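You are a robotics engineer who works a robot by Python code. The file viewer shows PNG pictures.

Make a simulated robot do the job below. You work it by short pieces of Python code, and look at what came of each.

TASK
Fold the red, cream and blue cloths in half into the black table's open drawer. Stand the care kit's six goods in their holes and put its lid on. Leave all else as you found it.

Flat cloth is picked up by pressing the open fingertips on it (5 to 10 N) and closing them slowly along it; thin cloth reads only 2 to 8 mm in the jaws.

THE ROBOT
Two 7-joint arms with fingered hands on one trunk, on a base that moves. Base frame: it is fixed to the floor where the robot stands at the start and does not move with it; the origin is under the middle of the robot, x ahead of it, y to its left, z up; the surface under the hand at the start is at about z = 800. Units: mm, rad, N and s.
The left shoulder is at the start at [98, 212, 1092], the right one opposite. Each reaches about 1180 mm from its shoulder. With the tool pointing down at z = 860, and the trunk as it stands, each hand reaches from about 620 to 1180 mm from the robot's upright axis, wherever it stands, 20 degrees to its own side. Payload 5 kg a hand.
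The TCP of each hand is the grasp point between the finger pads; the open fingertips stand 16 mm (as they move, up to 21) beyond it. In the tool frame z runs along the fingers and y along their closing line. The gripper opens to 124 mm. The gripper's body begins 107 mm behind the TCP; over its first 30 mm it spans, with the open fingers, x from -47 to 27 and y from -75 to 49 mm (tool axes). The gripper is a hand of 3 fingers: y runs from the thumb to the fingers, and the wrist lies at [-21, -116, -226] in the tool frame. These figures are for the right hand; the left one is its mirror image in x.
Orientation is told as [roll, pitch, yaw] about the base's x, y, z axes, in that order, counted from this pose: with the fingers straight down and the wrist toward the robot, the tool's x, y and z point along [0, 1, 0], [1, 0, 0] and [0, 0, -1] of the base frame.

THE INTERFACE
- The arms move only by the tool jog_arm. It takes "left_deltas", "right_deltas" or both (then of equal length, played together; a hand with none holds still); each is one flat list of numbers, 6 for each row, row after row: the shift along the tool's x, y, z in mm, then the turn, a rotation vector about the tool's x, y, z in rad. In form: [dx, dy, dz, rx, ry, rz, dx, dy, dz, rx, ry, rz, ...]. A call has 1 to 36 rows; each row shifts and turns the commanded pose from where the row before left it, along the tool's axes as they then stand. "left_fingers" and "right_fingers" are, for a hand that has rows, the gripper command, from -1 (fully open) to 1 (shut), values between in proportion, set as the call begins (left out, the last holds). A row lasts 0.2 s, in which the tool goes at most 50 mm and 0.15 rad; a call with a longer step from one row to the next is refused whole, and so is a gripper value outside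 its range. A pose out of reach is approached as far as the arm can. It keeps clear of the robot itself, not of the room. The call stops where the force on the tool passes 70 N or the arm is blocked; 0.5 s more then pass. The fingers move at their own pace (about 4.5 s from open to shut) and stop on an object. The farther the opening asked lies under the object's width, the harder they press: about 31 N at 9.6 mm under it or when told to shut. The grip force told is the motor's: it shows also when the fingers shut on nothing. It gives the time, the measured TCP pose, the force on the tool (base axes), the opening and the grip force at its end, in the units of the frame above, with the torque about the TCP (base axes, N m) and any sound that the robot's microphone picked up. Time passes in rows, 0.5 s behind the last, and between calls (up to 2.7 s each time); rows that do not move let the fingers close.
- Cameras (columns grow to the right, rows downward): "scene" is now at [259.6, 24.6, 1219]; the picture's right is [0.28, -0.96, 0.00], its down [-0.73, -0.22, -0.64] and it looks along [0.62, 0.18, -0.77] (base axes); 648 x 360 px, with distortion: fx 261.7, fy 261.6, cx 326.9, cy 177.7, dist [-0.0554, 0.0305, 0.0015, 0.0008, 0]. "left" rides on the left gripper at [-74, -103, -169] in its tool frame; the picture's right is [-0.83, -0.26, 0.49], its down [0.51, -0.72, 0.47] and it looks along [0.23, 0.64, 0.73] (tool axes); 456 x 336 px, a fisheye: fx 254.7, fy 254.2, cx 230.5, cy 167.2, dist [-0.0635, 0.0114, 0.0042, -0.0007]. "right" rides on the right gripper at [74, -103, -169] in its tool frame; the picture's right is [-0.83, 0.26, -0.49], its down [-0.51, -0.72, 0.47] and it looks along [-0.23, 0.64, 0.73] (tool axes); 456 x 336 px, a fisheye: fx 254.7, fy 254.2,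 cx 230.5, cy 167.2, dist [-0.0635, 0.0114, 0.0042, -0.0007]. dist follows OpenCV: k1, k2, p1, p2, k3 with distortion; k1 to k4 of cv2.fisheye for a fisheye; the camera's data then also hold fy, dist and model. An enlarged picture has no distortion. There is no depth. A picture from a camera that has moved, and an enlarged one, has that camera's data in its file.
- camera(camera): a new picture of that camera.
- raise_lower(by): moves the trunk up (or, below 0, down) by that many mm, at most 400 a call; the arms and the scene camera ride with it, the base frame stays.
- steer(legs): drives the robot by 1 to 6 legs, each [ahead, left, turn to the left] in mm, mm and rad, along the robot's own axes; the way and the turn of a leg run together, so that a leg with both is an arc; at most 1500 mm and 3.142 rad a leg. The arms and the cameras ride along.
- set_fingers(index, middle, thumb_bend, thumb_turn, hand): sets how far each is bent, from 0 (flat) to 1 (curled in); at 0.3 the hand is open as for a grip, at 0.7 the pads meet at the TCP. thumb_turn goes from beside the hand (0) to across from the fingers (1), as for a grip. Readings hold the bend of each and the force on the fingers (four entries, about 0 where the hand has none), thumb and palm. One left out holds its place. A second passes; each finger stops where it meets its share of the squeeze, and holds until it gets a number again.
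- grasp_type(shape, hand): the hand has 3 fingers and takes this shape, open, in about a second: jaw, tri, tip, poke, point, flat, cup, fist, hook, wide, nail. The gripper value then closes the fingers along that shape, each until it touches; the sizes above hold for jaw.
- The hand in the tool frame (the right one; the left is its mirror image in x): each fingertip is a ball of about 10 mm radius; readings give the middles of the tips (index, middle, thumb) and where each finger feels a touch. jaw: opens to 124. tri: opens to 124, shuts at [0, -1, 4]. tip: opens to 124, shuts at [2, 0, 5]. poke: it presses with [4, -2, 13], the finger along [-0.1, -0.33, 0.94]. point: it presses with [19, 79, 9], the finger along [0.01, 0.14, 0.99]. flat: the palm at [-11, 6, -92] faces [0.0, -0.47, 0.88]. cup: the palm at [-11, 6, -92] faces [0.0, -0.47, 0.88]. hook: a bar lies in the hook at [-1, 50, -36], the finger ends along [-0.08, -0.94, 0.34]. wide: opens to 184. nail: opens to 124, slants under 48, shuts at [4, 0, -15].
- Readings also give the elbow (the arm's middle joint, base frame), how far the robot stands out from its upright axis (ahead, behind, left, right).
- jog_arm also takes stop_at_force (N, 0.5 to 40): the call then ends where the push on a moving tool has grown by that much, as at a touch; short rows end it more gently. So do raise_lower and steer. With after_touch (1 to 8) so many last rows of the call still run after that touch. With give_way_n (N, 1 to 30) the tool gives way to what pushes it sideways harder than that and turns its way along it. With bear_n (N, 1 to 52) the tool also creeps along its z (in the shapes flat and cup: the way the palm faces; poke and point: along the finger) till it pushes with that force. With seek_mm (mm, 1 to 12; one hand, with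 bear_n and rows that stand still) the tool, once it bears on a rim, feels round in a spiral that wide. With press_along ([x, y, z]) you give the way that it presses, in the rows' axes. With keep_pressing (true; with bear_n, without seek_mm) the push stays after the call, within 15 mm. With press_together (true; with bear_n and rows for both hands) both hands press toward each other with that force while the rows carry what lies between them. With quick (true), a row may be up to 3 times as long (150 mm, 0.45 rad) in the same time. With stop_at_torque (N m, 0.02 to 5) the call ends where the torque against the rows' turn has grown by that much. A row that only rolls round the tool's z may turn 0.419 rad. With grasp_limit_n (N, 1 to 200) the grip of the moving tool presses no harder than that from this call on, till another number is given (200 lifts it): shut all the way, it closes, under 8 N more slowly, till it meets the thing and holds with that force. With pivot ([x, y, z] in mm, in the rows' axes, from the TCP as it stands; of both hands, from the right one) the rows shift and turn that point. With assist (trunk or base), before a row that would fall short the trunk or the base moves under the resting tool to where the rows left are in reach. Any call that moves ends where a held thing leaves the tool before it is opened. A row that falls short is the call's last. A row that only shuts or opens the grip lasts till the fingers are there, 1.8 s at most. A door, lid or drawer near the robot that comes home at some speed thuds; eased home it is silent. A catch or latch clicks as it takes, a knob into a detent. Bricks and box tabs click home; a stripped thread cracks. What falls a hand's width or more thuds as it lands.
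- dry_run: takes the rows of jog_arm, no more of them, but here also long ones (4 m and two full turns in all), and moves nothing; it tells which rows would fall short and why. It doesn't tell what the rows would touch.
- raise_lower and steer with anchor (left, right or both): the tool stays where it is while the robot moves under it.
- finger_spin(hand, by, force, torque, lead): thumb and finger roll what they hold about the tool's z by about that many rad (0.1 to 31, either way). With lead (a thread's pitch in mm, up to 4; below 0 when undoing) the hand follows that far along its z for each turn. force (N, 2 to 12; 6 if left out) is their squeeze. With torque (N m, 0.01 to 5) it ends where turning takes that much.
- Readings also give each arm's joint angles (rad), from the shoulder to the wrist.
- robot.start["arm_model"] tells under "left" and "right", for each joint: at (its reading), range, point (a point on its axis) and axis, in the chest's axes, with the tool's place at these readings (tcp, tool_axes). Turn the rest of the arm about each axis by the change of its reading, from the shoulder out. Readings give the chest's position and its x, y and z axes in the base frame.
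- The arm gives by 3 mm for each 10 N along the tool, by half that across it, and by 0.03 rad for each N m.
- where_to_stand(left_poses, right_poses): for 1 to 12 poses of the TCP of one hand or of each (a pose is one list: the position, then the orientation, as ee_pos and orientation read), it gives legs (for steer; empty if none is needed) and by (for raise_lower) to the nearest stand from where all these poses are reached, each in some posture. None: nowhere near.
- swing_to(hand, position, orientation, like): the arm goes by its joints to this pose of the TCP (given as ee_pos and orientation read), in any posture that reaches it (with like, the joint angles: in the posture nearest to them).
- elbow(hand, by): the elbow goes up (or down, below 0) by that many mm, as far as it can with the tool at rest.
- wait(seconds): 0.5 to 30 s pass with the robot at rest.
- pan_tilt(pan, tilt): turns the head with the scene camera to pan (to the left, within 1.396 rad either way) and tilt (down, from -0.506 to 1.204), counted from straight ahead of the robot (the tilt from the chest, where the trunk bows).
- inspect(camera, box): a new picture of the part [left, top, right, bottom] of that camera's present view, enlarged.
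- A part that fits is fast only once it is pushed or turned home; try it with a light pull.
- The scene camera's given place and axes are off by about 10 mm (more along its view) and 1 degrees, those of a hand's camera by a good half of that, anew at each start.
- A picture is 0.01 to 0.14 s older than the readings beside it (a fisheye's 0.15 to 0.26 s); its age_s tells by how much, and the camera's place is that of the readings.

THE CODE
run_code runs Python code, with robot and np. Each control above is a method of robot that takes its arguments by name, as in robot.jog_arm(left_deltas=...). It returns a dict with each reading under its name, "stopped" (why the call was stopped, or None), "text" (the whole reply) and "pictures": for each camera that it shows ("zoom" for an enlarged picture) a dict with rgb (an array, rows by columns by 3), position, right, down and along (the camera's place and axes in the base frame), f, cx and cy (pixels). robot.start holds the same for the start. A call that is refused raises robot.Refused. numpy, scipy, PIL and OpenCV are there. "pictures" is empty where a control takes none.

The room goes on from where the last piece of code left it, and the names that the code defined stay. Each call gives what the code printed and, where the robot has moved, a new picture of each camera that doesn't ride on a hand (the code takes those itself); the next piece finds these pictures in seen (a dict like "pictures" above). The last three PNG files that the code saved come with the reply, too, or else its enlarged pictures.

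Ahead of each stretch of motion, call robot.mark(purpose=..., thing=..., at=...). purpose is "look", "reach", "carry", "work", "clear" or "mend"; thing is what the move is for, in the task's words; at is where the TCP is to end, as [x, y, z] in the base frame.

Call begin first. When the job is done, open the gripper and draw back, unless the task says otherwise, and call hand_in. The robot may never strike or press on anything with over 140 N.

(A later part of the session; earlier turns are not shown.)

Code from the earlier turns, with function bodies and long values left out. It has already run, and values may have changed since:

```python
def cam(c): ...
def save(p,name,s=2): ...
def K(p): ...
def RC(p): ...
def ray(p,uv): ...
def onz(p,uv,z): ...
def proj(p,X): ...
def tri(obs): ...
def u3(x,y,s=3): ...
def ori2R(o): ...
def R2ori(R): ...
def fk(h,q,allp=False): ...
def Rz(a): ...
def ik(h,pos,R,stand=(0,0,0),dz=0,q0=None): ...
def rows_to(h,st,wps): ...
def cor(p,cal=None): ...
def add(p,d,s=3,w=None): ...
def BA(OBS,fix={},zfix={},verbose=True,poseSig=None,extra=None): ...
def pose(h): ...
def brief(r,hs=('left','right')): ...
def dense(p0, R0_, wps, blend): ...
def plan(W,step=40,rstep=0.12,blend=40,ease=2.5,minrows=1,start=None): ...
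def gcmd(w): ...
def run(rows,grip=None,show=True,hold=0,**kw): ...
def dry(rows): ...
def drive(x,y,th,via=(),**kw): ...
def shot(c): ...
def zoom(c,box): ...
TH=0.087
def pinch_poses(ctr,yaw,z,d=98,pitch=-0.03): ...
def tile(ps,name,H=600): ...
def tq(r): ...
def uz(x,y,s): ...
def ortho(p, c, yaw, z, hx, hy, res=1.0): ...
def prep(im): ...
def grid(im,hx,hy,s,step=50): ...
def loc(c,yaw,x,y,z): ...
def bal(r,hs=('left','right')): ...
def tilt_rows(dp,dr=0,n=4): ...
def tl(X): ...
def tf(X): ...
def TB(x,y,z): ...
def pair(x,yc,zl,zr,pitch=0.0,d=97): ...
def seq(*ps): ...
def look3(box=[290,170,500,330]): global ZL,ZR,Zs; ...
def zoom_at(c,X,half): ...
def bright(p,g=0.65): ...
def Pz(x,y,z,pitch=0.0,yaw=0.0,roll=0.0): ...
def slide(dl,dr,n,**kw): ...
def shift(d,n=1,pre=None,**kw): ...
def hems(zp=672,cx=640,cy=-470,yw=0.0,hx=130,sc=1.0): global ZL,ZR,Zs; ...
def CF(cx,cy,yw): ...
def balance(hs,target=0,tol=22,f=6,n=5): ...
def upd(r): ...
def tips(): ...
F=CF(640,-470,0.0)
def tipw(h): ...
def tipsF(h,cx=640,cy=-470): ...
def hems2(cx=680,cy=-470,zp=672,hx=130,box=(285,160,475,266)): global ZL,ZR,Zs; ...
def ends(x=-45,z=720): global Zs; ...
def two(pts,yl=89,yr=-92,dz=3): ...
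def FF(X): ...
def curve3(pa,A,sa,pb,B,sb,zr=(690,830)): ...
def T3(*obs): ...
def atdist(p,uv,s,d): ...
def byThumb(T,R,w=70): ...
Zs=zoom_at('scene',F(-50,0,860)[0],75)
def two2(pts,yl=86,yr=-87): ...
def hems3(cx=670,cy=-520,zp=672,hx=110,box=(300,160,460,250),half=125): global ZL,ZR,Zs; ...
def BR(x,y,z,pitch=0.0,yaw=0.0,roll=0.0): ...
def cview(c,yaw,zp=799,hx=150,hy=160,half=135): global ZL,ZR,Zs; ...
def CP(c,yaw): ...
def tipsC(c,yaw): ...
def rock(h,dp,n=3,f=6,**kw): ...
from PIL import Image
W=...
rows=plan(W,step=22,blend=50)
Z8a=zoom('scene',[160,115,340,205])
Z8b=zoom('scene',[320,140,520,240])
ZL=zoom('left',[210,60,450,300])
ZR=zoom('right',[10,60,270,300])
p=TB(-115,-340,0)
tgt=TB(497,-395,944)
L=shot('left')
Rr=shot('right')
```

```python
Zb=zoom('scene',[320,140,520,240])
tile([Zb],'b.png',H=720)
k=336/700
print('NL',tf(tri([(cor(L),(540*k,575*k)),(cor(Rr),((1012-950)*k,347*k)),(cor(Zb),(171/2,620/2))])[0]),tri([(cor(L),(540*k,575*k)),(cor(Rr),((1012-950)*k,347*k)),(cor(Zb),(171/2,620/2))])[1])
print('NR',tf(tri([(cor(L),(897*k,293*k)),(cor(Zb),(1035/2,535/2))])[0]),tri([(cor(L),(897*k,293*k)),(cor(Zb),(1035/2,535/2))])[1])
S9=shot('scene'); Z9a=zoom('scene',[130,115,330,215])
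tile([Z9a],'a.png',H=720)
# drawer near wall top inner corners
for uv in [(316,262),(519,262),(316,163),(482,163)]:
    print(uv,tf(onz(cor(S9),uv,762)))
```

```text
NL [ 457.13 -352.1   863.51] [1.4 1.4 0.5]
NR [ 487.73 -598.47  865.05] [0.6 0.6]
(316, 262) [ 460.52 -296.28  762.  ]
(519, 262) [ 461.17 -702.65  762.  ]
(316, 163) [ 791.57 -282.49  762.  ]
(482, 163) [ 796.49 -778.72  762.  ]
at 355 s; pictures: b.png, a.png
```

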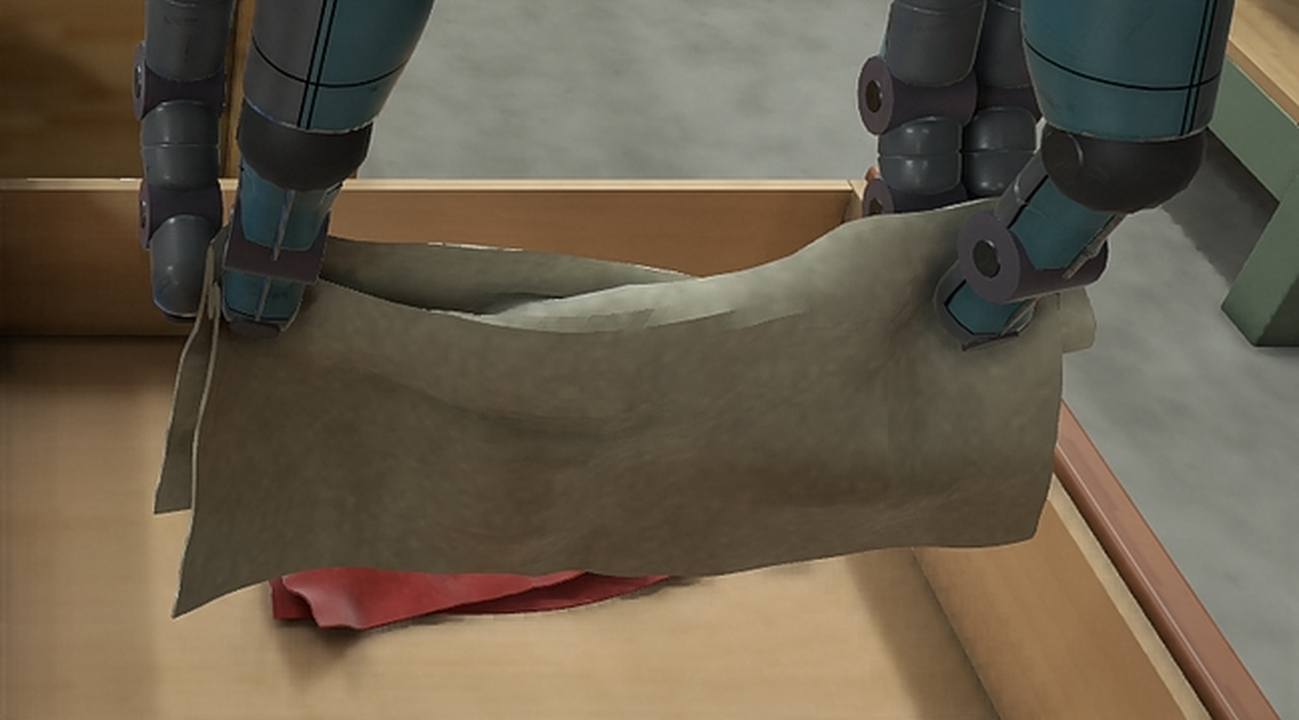

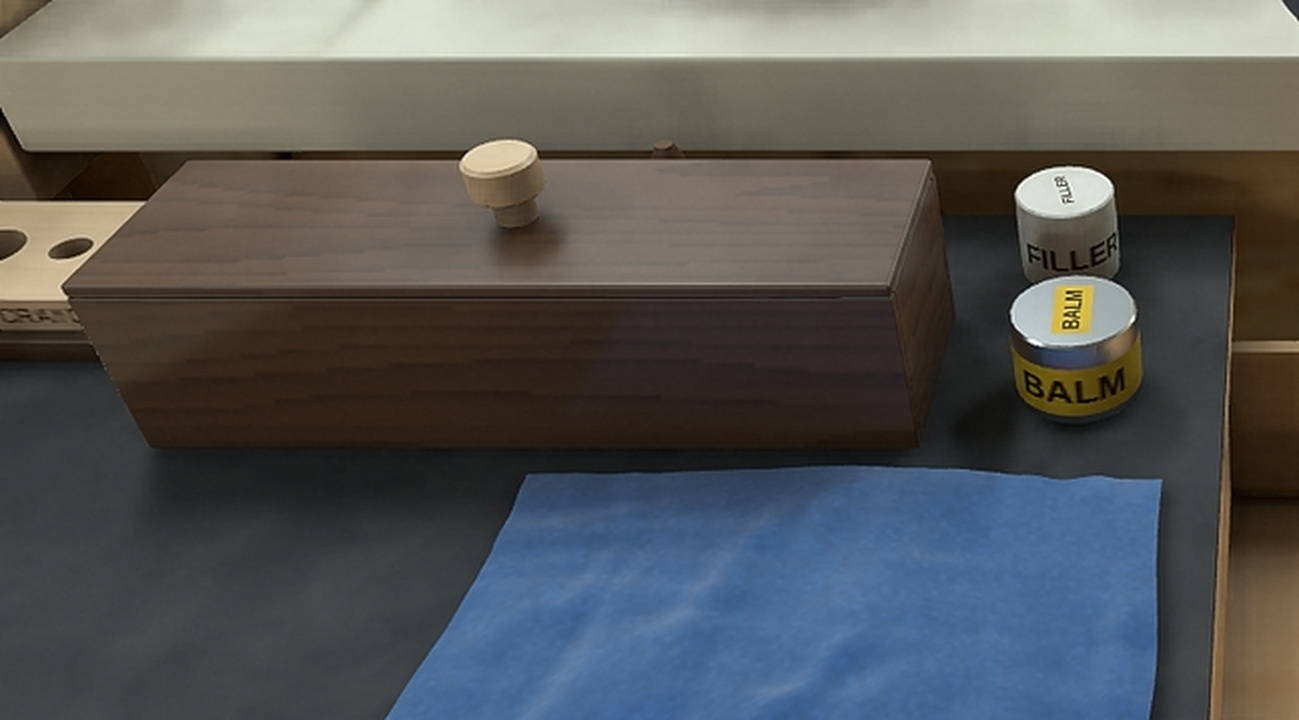

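```python
pts=[(-120,840,0.20),(-143,775,0.22),(-140,750,0.22),(-104,718,0.22),(-66,700,0.22)]
W=two(pts,yl=85,yr=-104,dz=3)
rows=plan(W,step=16,blend=20)
print(len(rows['left'])); dry(rows)
robot.mark(purpose="work",thing="cream cloth",at=[float(v) for v in W['left'][-1][0]])
r=run(rows)
im=hems3(560,-480); print(type(im))
Image.fromarray(im).save('cv.png')
tile([ZL,ZR],'c.png',H=800); tile([Zs],'b.png',H=720)
```

```text
21
21 rows: every row is in reach
t 359.6 stopped None base [-78.0, -336.0, 0.095]
  left [604.8, -334.3, 700.3] [0.002, 0.223, 0.089] F [0.1, -0.2, -0.3] w 5.2 g 31.1 ff [0.0, 0.0, 0.1, 0.1, 0.0, 0.0] tips [[-9.0, 22.0, 3.8], [16.4, 12.1, 3.4], [-2.2, 1.3, 0.4]]
  right [621.6, -521.9, 702.6] [-0.002, 0.222, 0.085] F [-0.2, -0.1, -0.2] w 8.1 g 31.0 ff [0.1, 0.0, 0.0, 0.0, 0.0, 0.0] tips [[5.6, 14.1, 5.5], [-14.9, 11.3, 4.0], [1.1, -3.9, 0.0]]
  > left joints allow a turn about the tool's z of: [4.014, -1.745]
  > right joints allow a turn about the tool's z of: [2.094, -3.84]
  > stops so far: 1
<class 'numpy.ndarray'>
at 360 s; pictures: scene, cv.png, c.png, b.png
```

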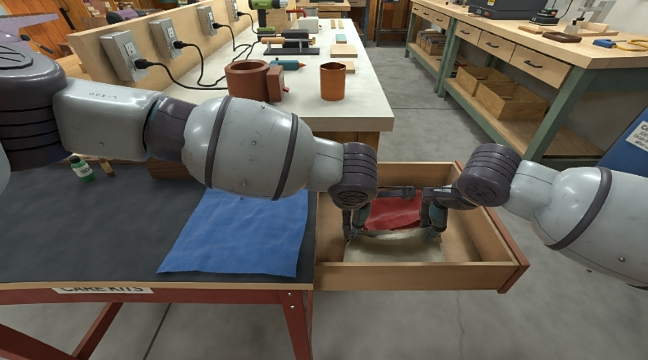

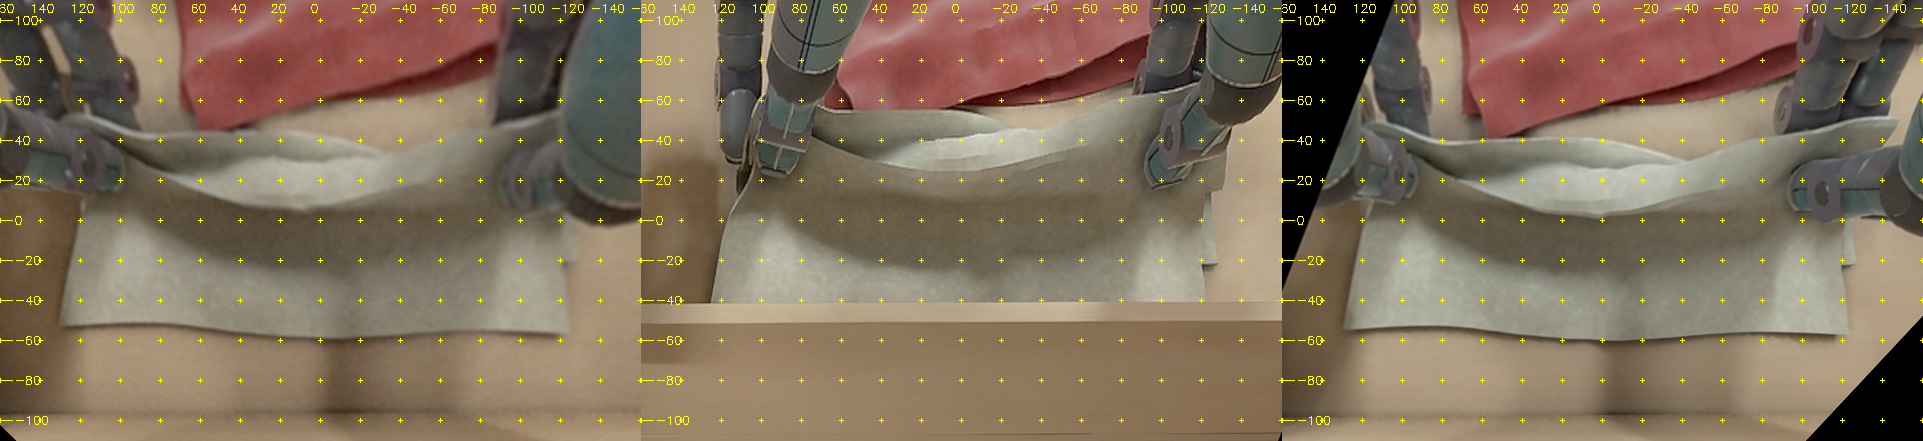

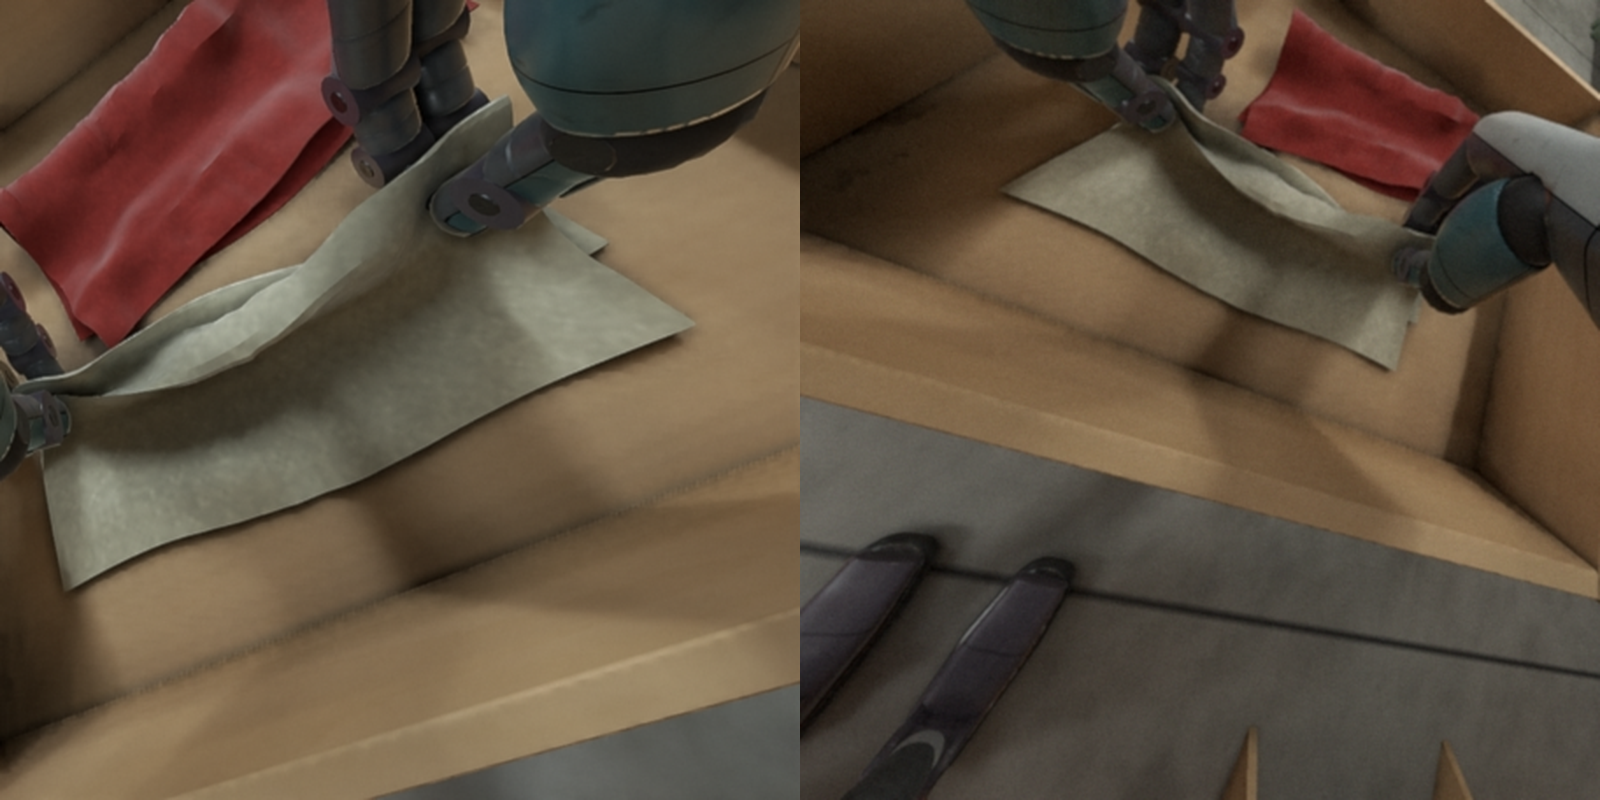

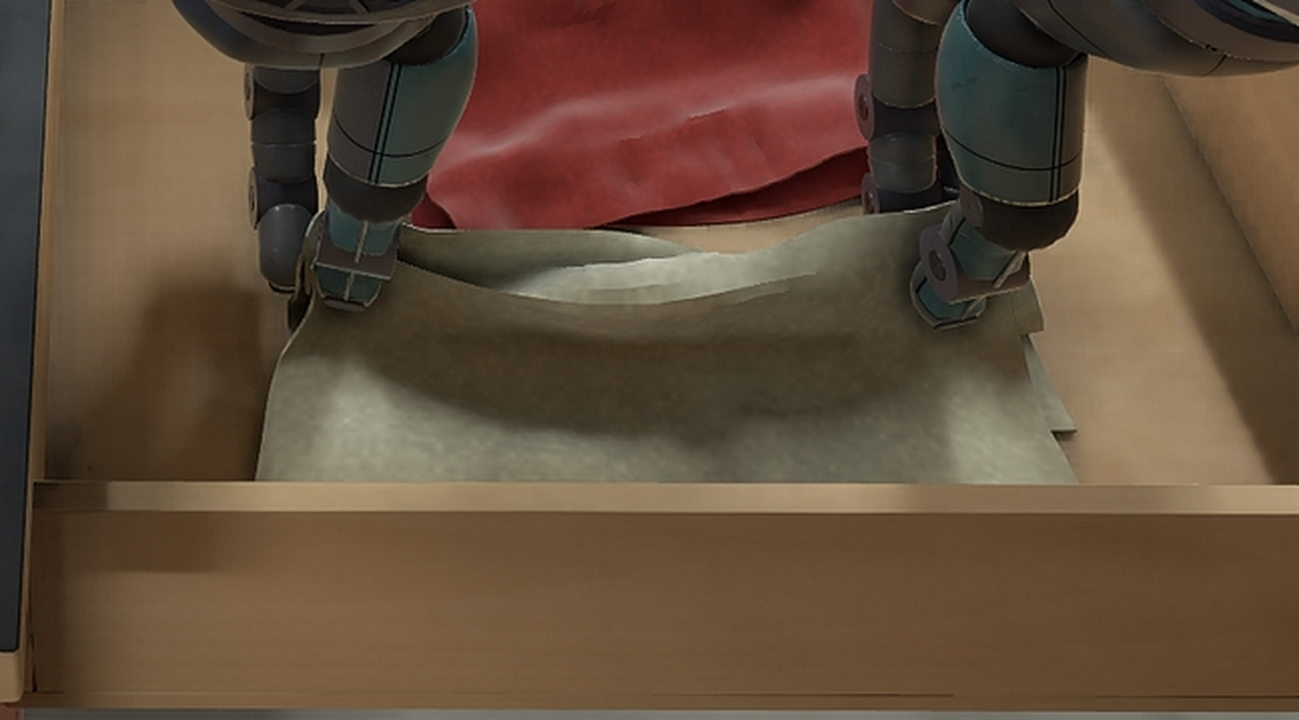

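```python
W=two([(-40,700,0.10)],yl=86,yr=-104,dz=3)
rows=plan(W,step=4,blend=10,minrows=8)
print(len(rows['left']),gcmd(46)); 
robot.mark(purpose="work",thing="cream cloth",at=[float(v) for v in W['left'][-1][0]])
r=run(rows,grip={'left':gcmd(46),'right':gcmd(46)})
im=hems3(580,-480)
Image.fromarray(im).save('cv.png')
tile([ZL,ZR],'c.png',H=800); tile([Zs],'b.png',H=720)
```

```text
10 0.25806451612903225
t 362.0 stopped None base [-78.0, -336.0, 0.095]
  left [631.4, -330.5, 699.9] [0.002, 0.103, 0.087] F [0.0, -0.1, 0.0] w 47.0 g 0.0 ff [0.1, 0.1, 0.0, 0.1, 0.0, 0.0] tips [[-7.9, 33.2, 4.7], [16.4, 32.9, 5.7], [0.1, -35.0, 4.3]]
  right [647.9, -519.8, 702.8] [-0.002, 0.101, 0.086] F [-0.2, -0.3, -0.4] w 45.9 g 0.0 ff [0.0, 0.1, 0.1, 0.0, 0.0, 0.0] tips [[7.9, 33.0, 4.9], [-15.7, 33.4, 4.7], [-1.1, -34.1, 3.0]]
  > left joints allow a turn about the tool's z of: [0.873, -1.745]
  > right joints allow a turn about the tool's z of: [1.92, -3.84]
  > stops so far: 1
at 362 s; pictures: scene, cv.png, c.png, b.png
```

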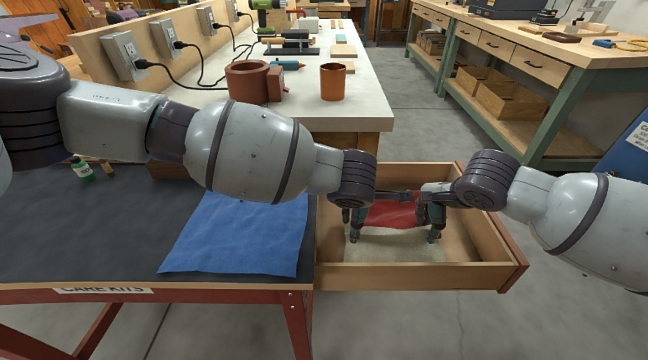

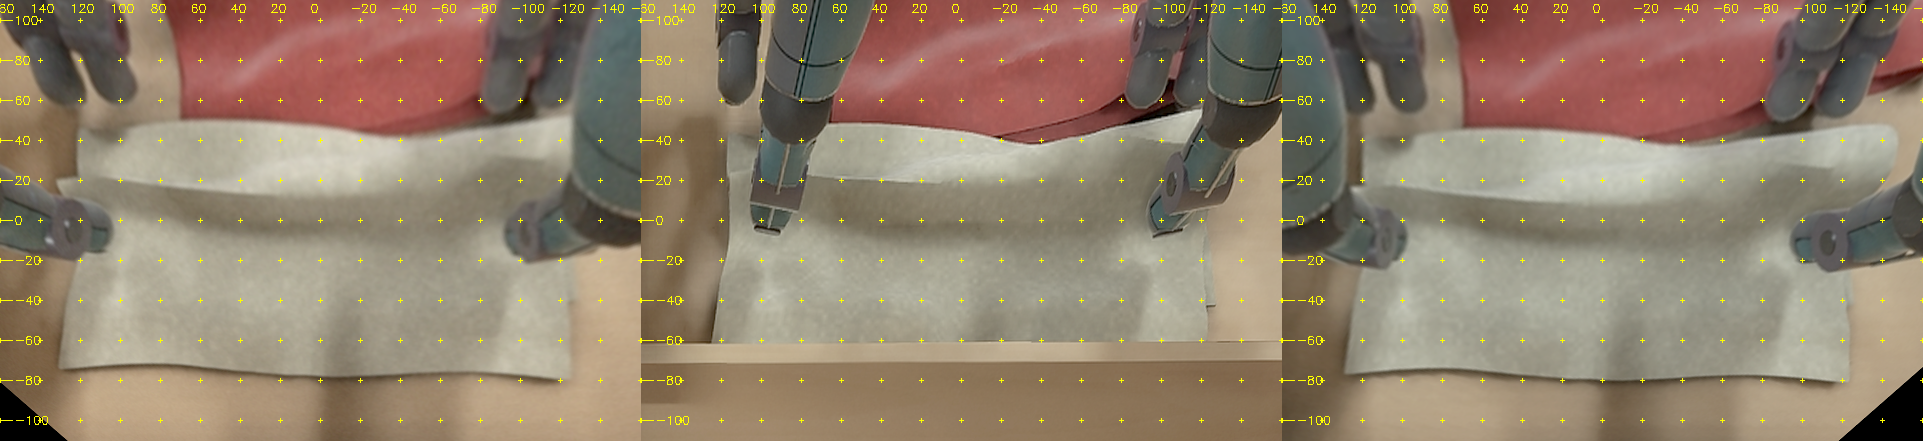

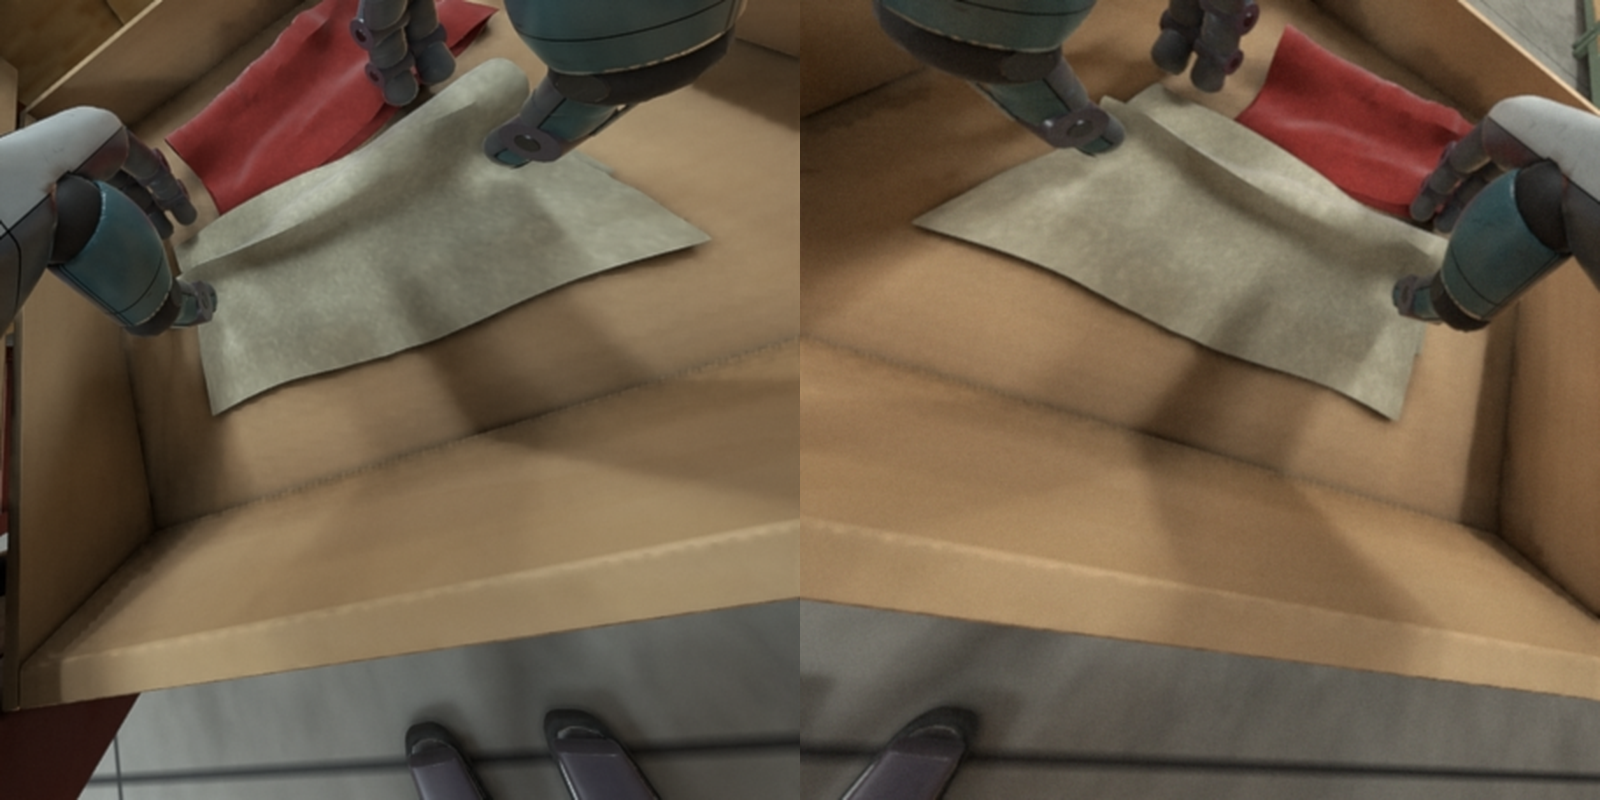

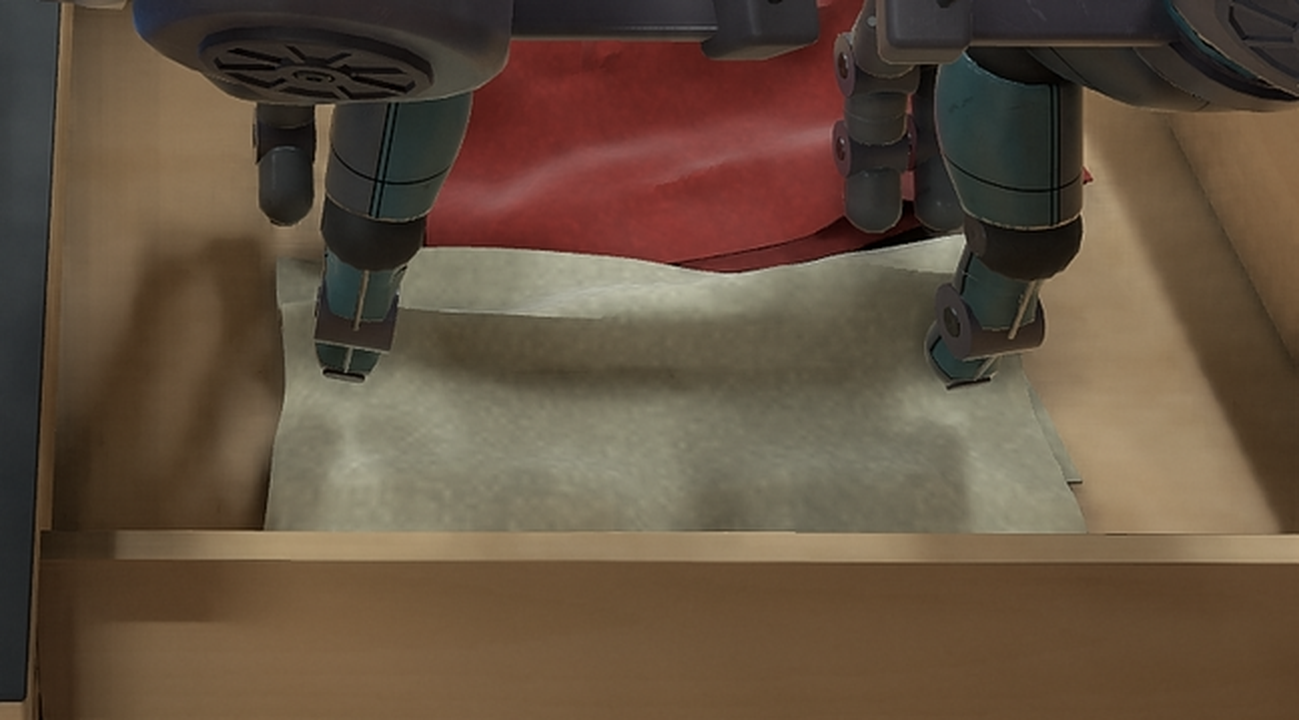

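```python
W={'left':[F(-28,86,700,-0.15),F(0,86,701,-0.2)],'right':[F(-26,-104,703,-0.15),F(14,-104,704,-0.2)]}
rows=plan(W,step=5,blend=8,minrows=8)
print(len(rows['left'])); dry(rows)
robot.mark(purpose="work",thing="cream cloth",at=[float(v) for v in W['left'][-1][0]])
r=run(rows,grip={'left':gcmd(58),'right':gcmd(58)})
im=hems3(580,-480)
Image.fromarray(im).save('cv.png')
tile([ZL,ZR],'c.png',H=800); tile([Zs],'b.png',H=720)
```

```text
14
14 rows: every row is in reach
t 365.3 stopped None base [-78.0, -336.0, 0.095]
  left [670.7, -326.6, 700.7] [-0.005, -0.206, 0.087] F [-0.4, 0.4, 0.6] w 57.0 g 0.0 ff [0.0, 0.0, 0.0, 0.0, 0.0, 0.0] tips [[-8.2, 38.1, 5.0], [16.2, 38.9, 5.1], [-0.5, -39.5, 3.9]]
  right [700.6, -515.1, 705.0] [0.0, -0.199, 0.087] F [-0.3, -0.1, 0.0] w 57.0 g 0.1 ff [0.0, 0.0, 0.1, 0.0, 0.0, 0.0] tips [[7.6, 39.1, 5.8], [-15.5, 39.2, 5.5], [-0.1, -39.9, 4.0]]
  > left joints allow a turn about the tool's z of: [1.396, -0.873]
  > right joints allow a turn about the tool's z of: [1.222, -4.014]
  > stops so far: 1
at 365 s; pictures: scene, cv.png, c.png, b.png
```

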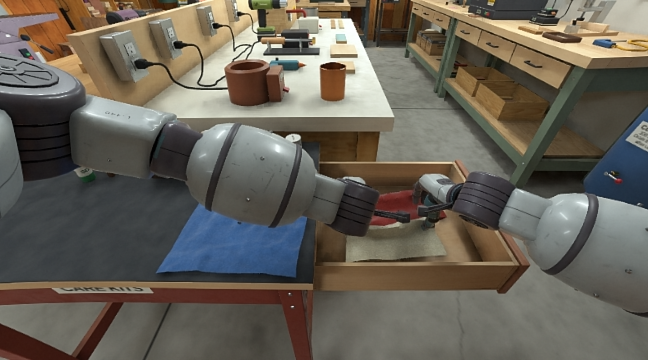

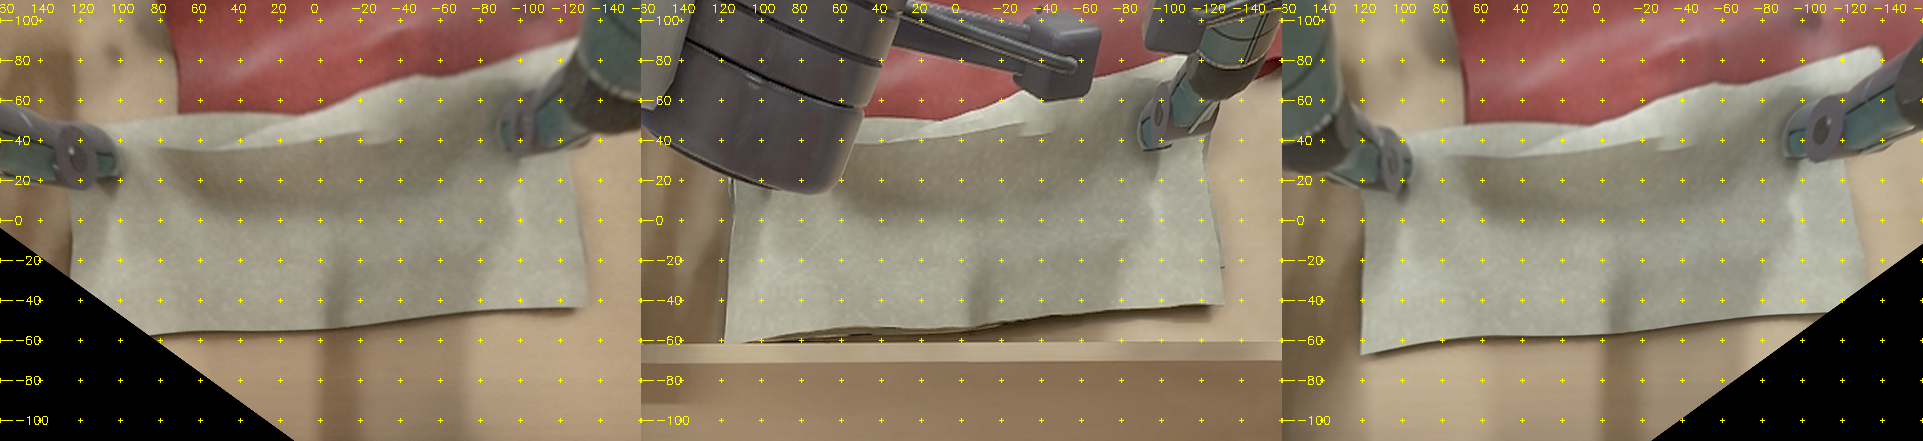

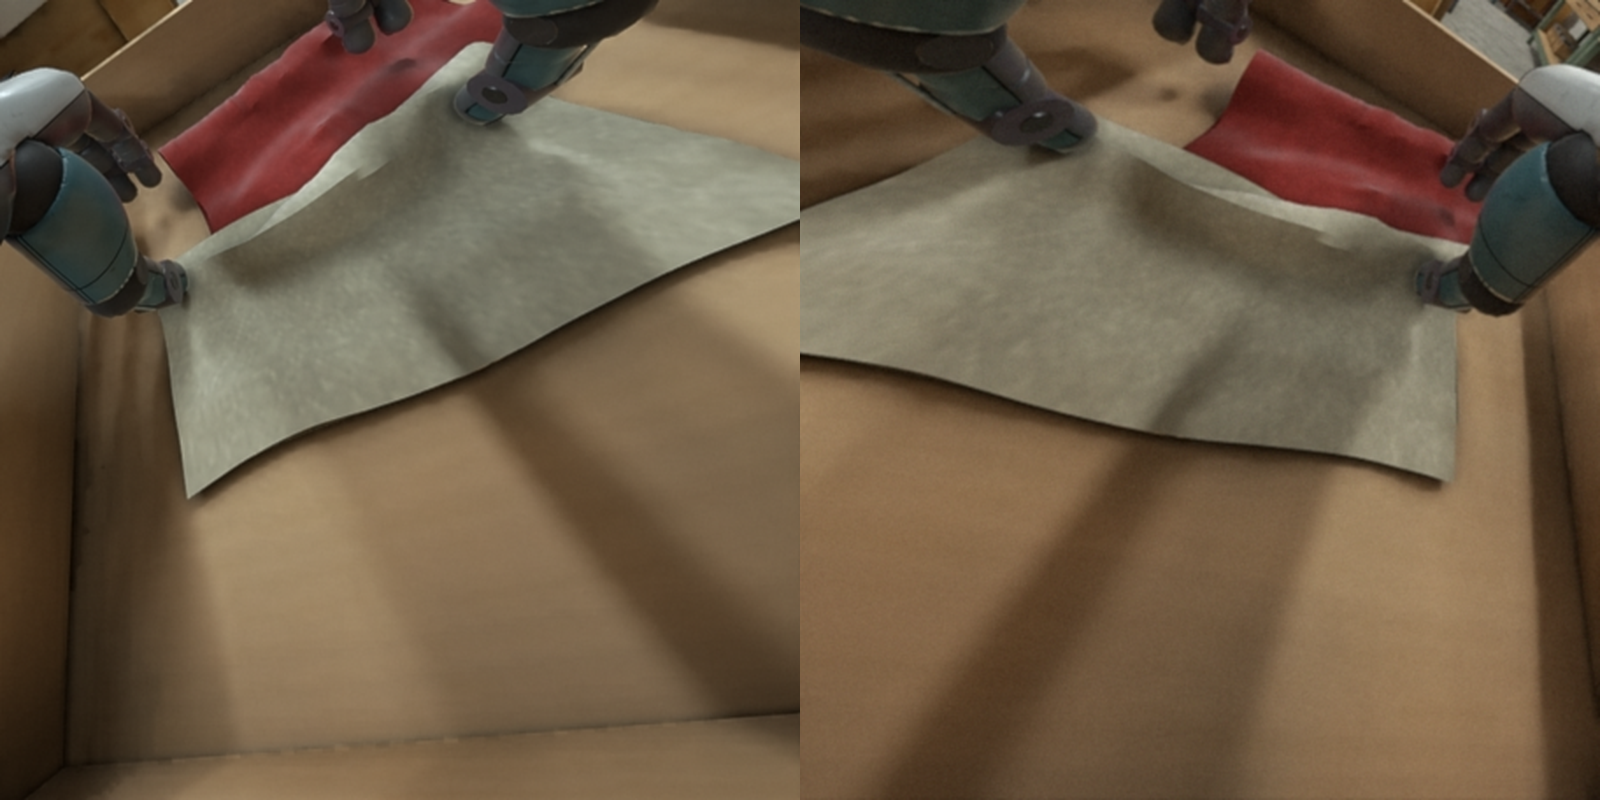

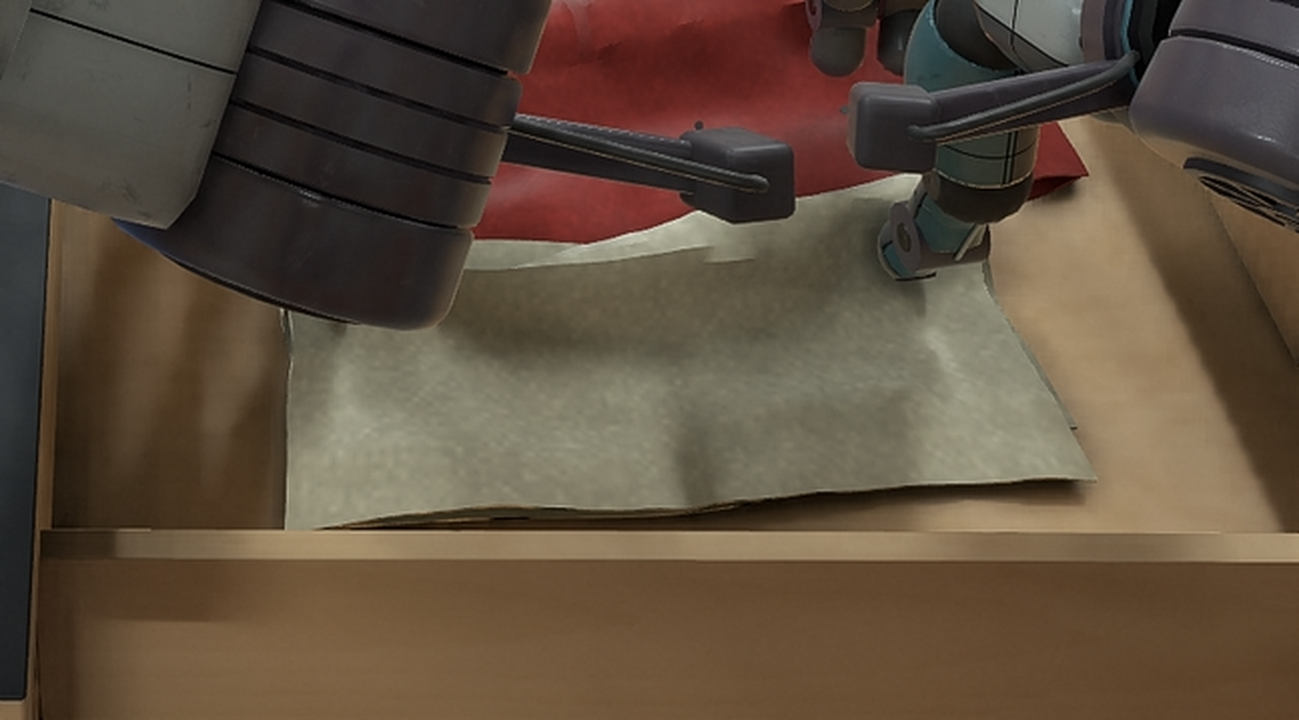

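```python
W={'left':[F(8,86,722,-0.15),F(0,100,800,0.0),F(-95,120,885,0.0)],'right':[F(20,-104,725,-0.15),F(6,-90,803,0.0),F(-95,-70,888,0.0)]}
rows=plan(W,step=26,blend=40)
print(len(rows['left'])); dry(rows)
robot.mark(purpose="clear",thing="cream cloth",at=[float(v) for v in W['left'][-1][0]])
r=run(rows,grip={'left':gcmd(94),'right':gcmd(94)})
im=hems3(600,-490,hx=130)
Image.fromarray(im).save('cv.png')
tile([ZL,ZR],'c.png',H=800); tile([Zs],'b.png',H=720)
```

```text
12
12 rows: every row is in reach
t 368.1 stopped None base [-78.0, -336.0, 0.095]
  left [573.7, -301.4, 885.6] [0.002, 0.003, 0.087] F [0.1, 0.1, 0.1] w 93.2 g 0.0 ff [0.1, 0.1, 0.0, 0.0, 0.1, 0.0] tips [[-8.7, 56.2, 5.5], [15.9, 57.2, 4.8], [0.1, -57.9, 3.8]]
  right [590.2, -491.4, 887.4] [0.007, -0.004, 0.083] F [0.1, -0.2, -0.6] w 94.3 g 0.1 ff [0.1, 0.1, 0.0, 0.1, 0.0, 0.1] tips [[7.6, 57.9, 5.0], [-16.0, 57.2, 5.0], [-0.7, -57.6, 4.0]]
  > left joints allow a turn about the tool's z of: [4.363, -1.571]
  > right joints allow a turn about the tool's z of: [1.745, -4.014]
  > stops so far: 1
at 368 s; pictures: scene, cv.png, c.png, b.png
```

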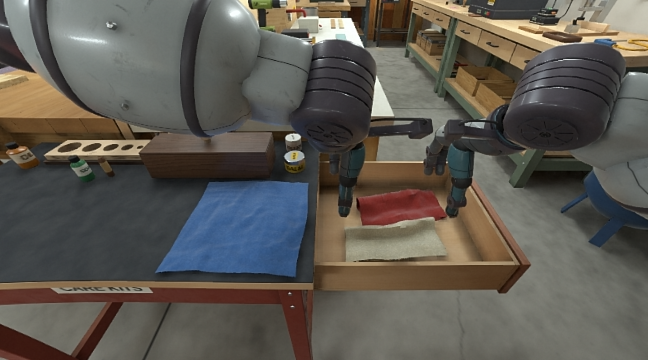

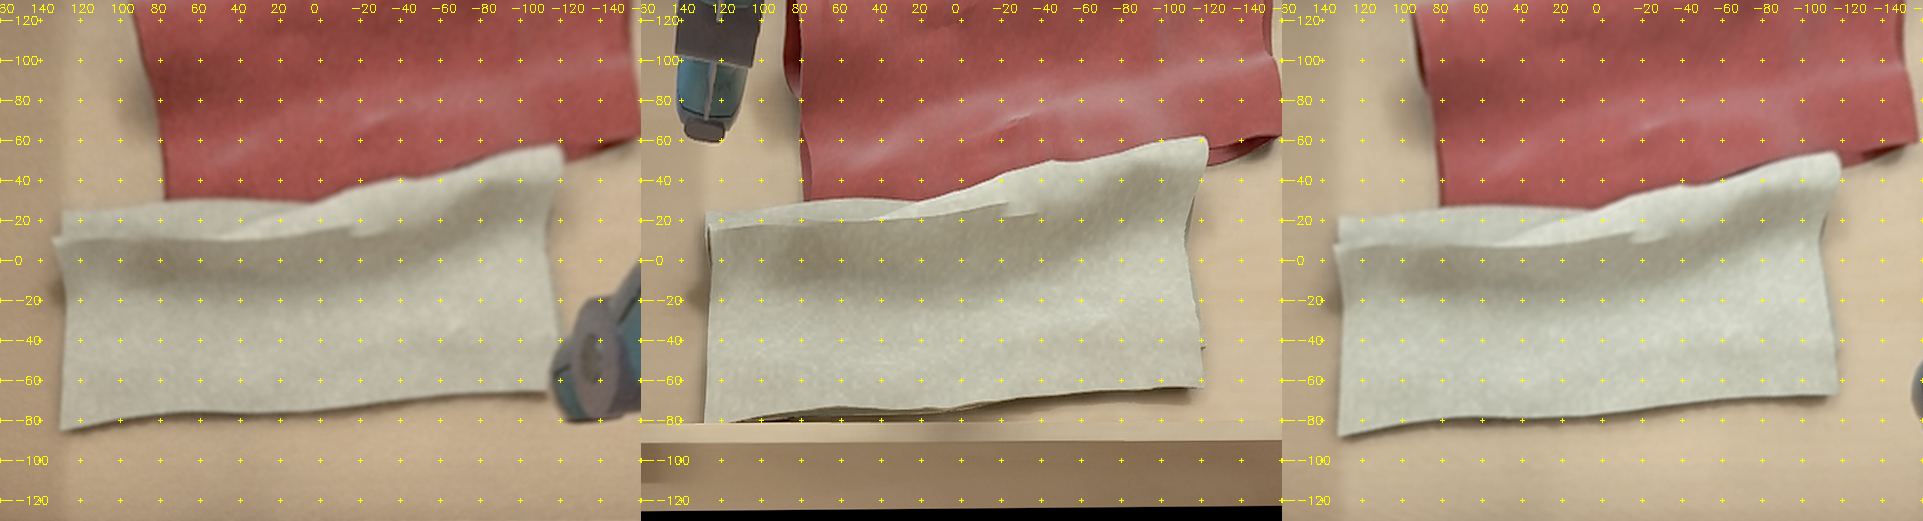

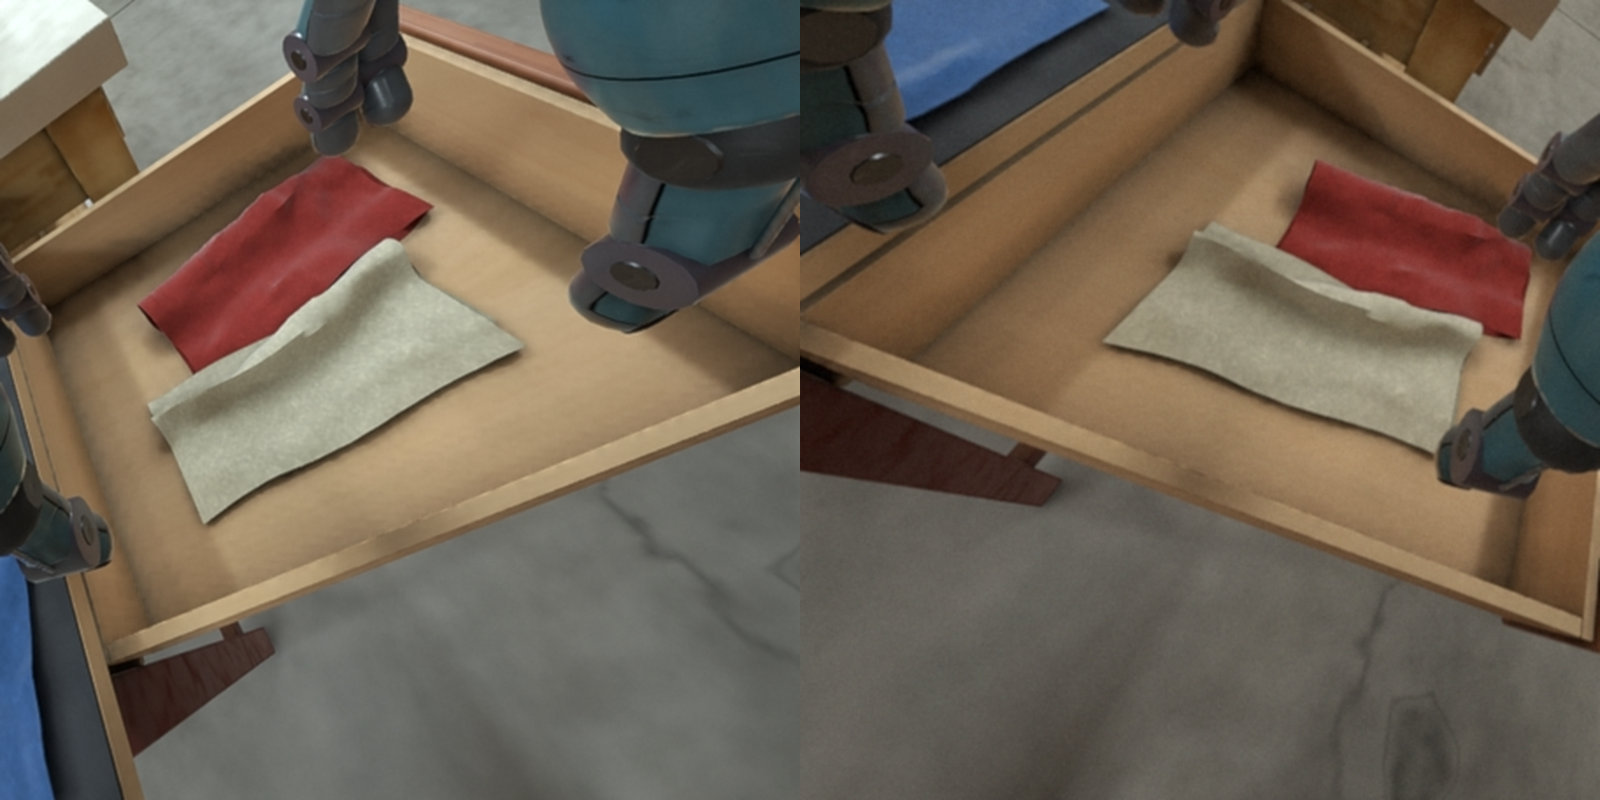

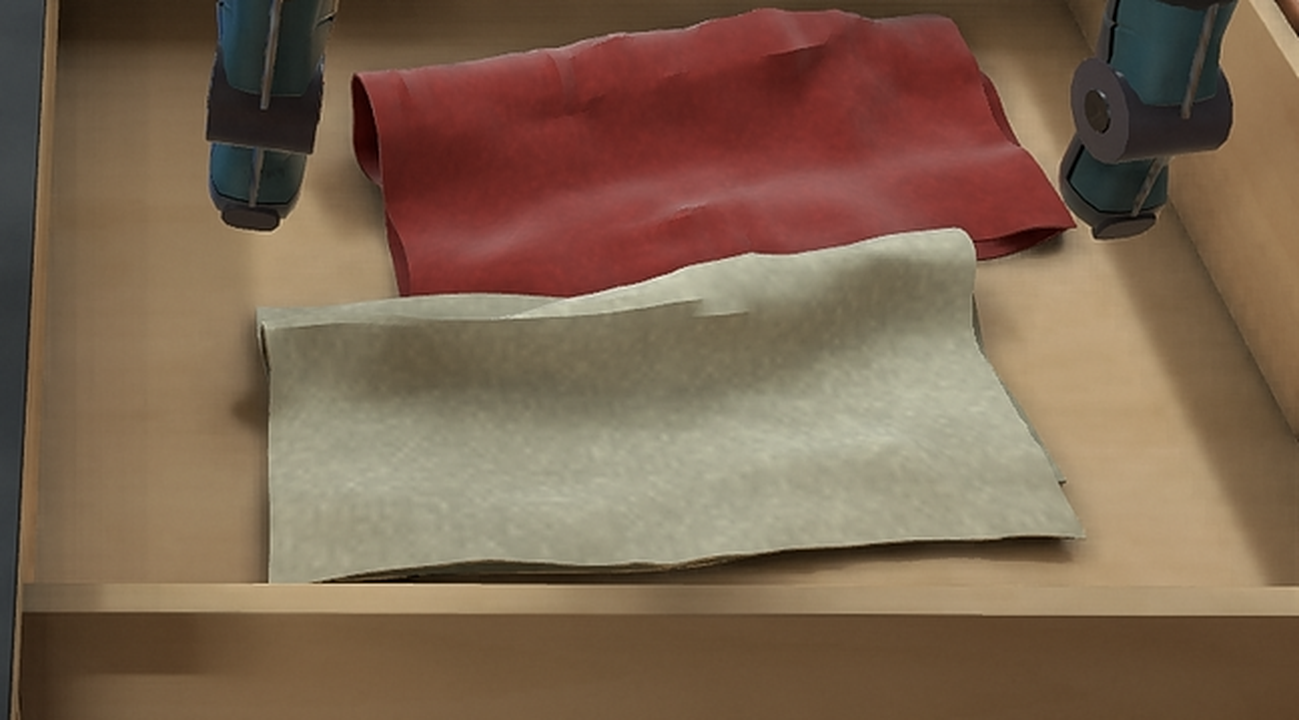

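```python
ss=648/1299; sh=456/800
def T(*obs):
    X,res=tri([(cor(p),(uv[0]*s,uv[1]*s)) for p,uv,s in obs]); return np.round(tf(X),1),res
print('near ridge L',T((Zs,(260,324),ss),(ZL,(150,405),sh),(ZR,(392,237),sh)))
print('far ridge L',T((Zs,(257,308),ss),(ZR,(412,222),sh)))
print('right top',T((Zs,(960,229),ss),(ZL,(392,240),sh),(ZR,(678,322),sh)))
print('kink',T((Zs,(705,312),ss),(ZL,(308,334),sh),(ZR,(565,315),sh)))
print('NL',T((ZL,(205,523),sh),(ZR,(303,343),sh)))
print('NR',T((Zs,(1085,538),ss),(ZL,(523,348),sh)))
print('red L top',T((Zs,(355,73),ss),(ZL,(138,305),sh),(ZR,(516,159),sh)))
Z1=zoom('scene',[335,210,385,260]); Z2=zoom('scene',[410,205,460,260])
tile([Z1,Z2],'a.png',H=540)
Z3=zoom_at('right',TB(600,-365,685),22); Z4=zoom_at('left',TB(610,-600,685),22)
tile([Z3,Z4],'b.png',H=700)
```

```text
near ridge L (array([ 604.8, -362.4,  687.3]), array([0.6, 6.3, 5.8]))
far ridge L (array([ 623.1, -362.3,  672.9]), array([0.2, 0.2]))
right top (array([ 639.3, -596.4,  696.8]), array([1.7, 3. , 3.6]))
kink (array([ 596.6, -501.4,  704.1]), array([1.1, 1.4, 1. ]))
NL (array([ 516.3, -356.5,  654.1]), array([1.2, 1.2]))
NR (array([ 529.8, -604.1,  680.5]), array([2.2, 2.2]))
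red L top (array([ 703.3, -399.3,  705.3]), array([0.5, 2.9, 2.4]))
at 368 s; pictures: a.png, b.png
```

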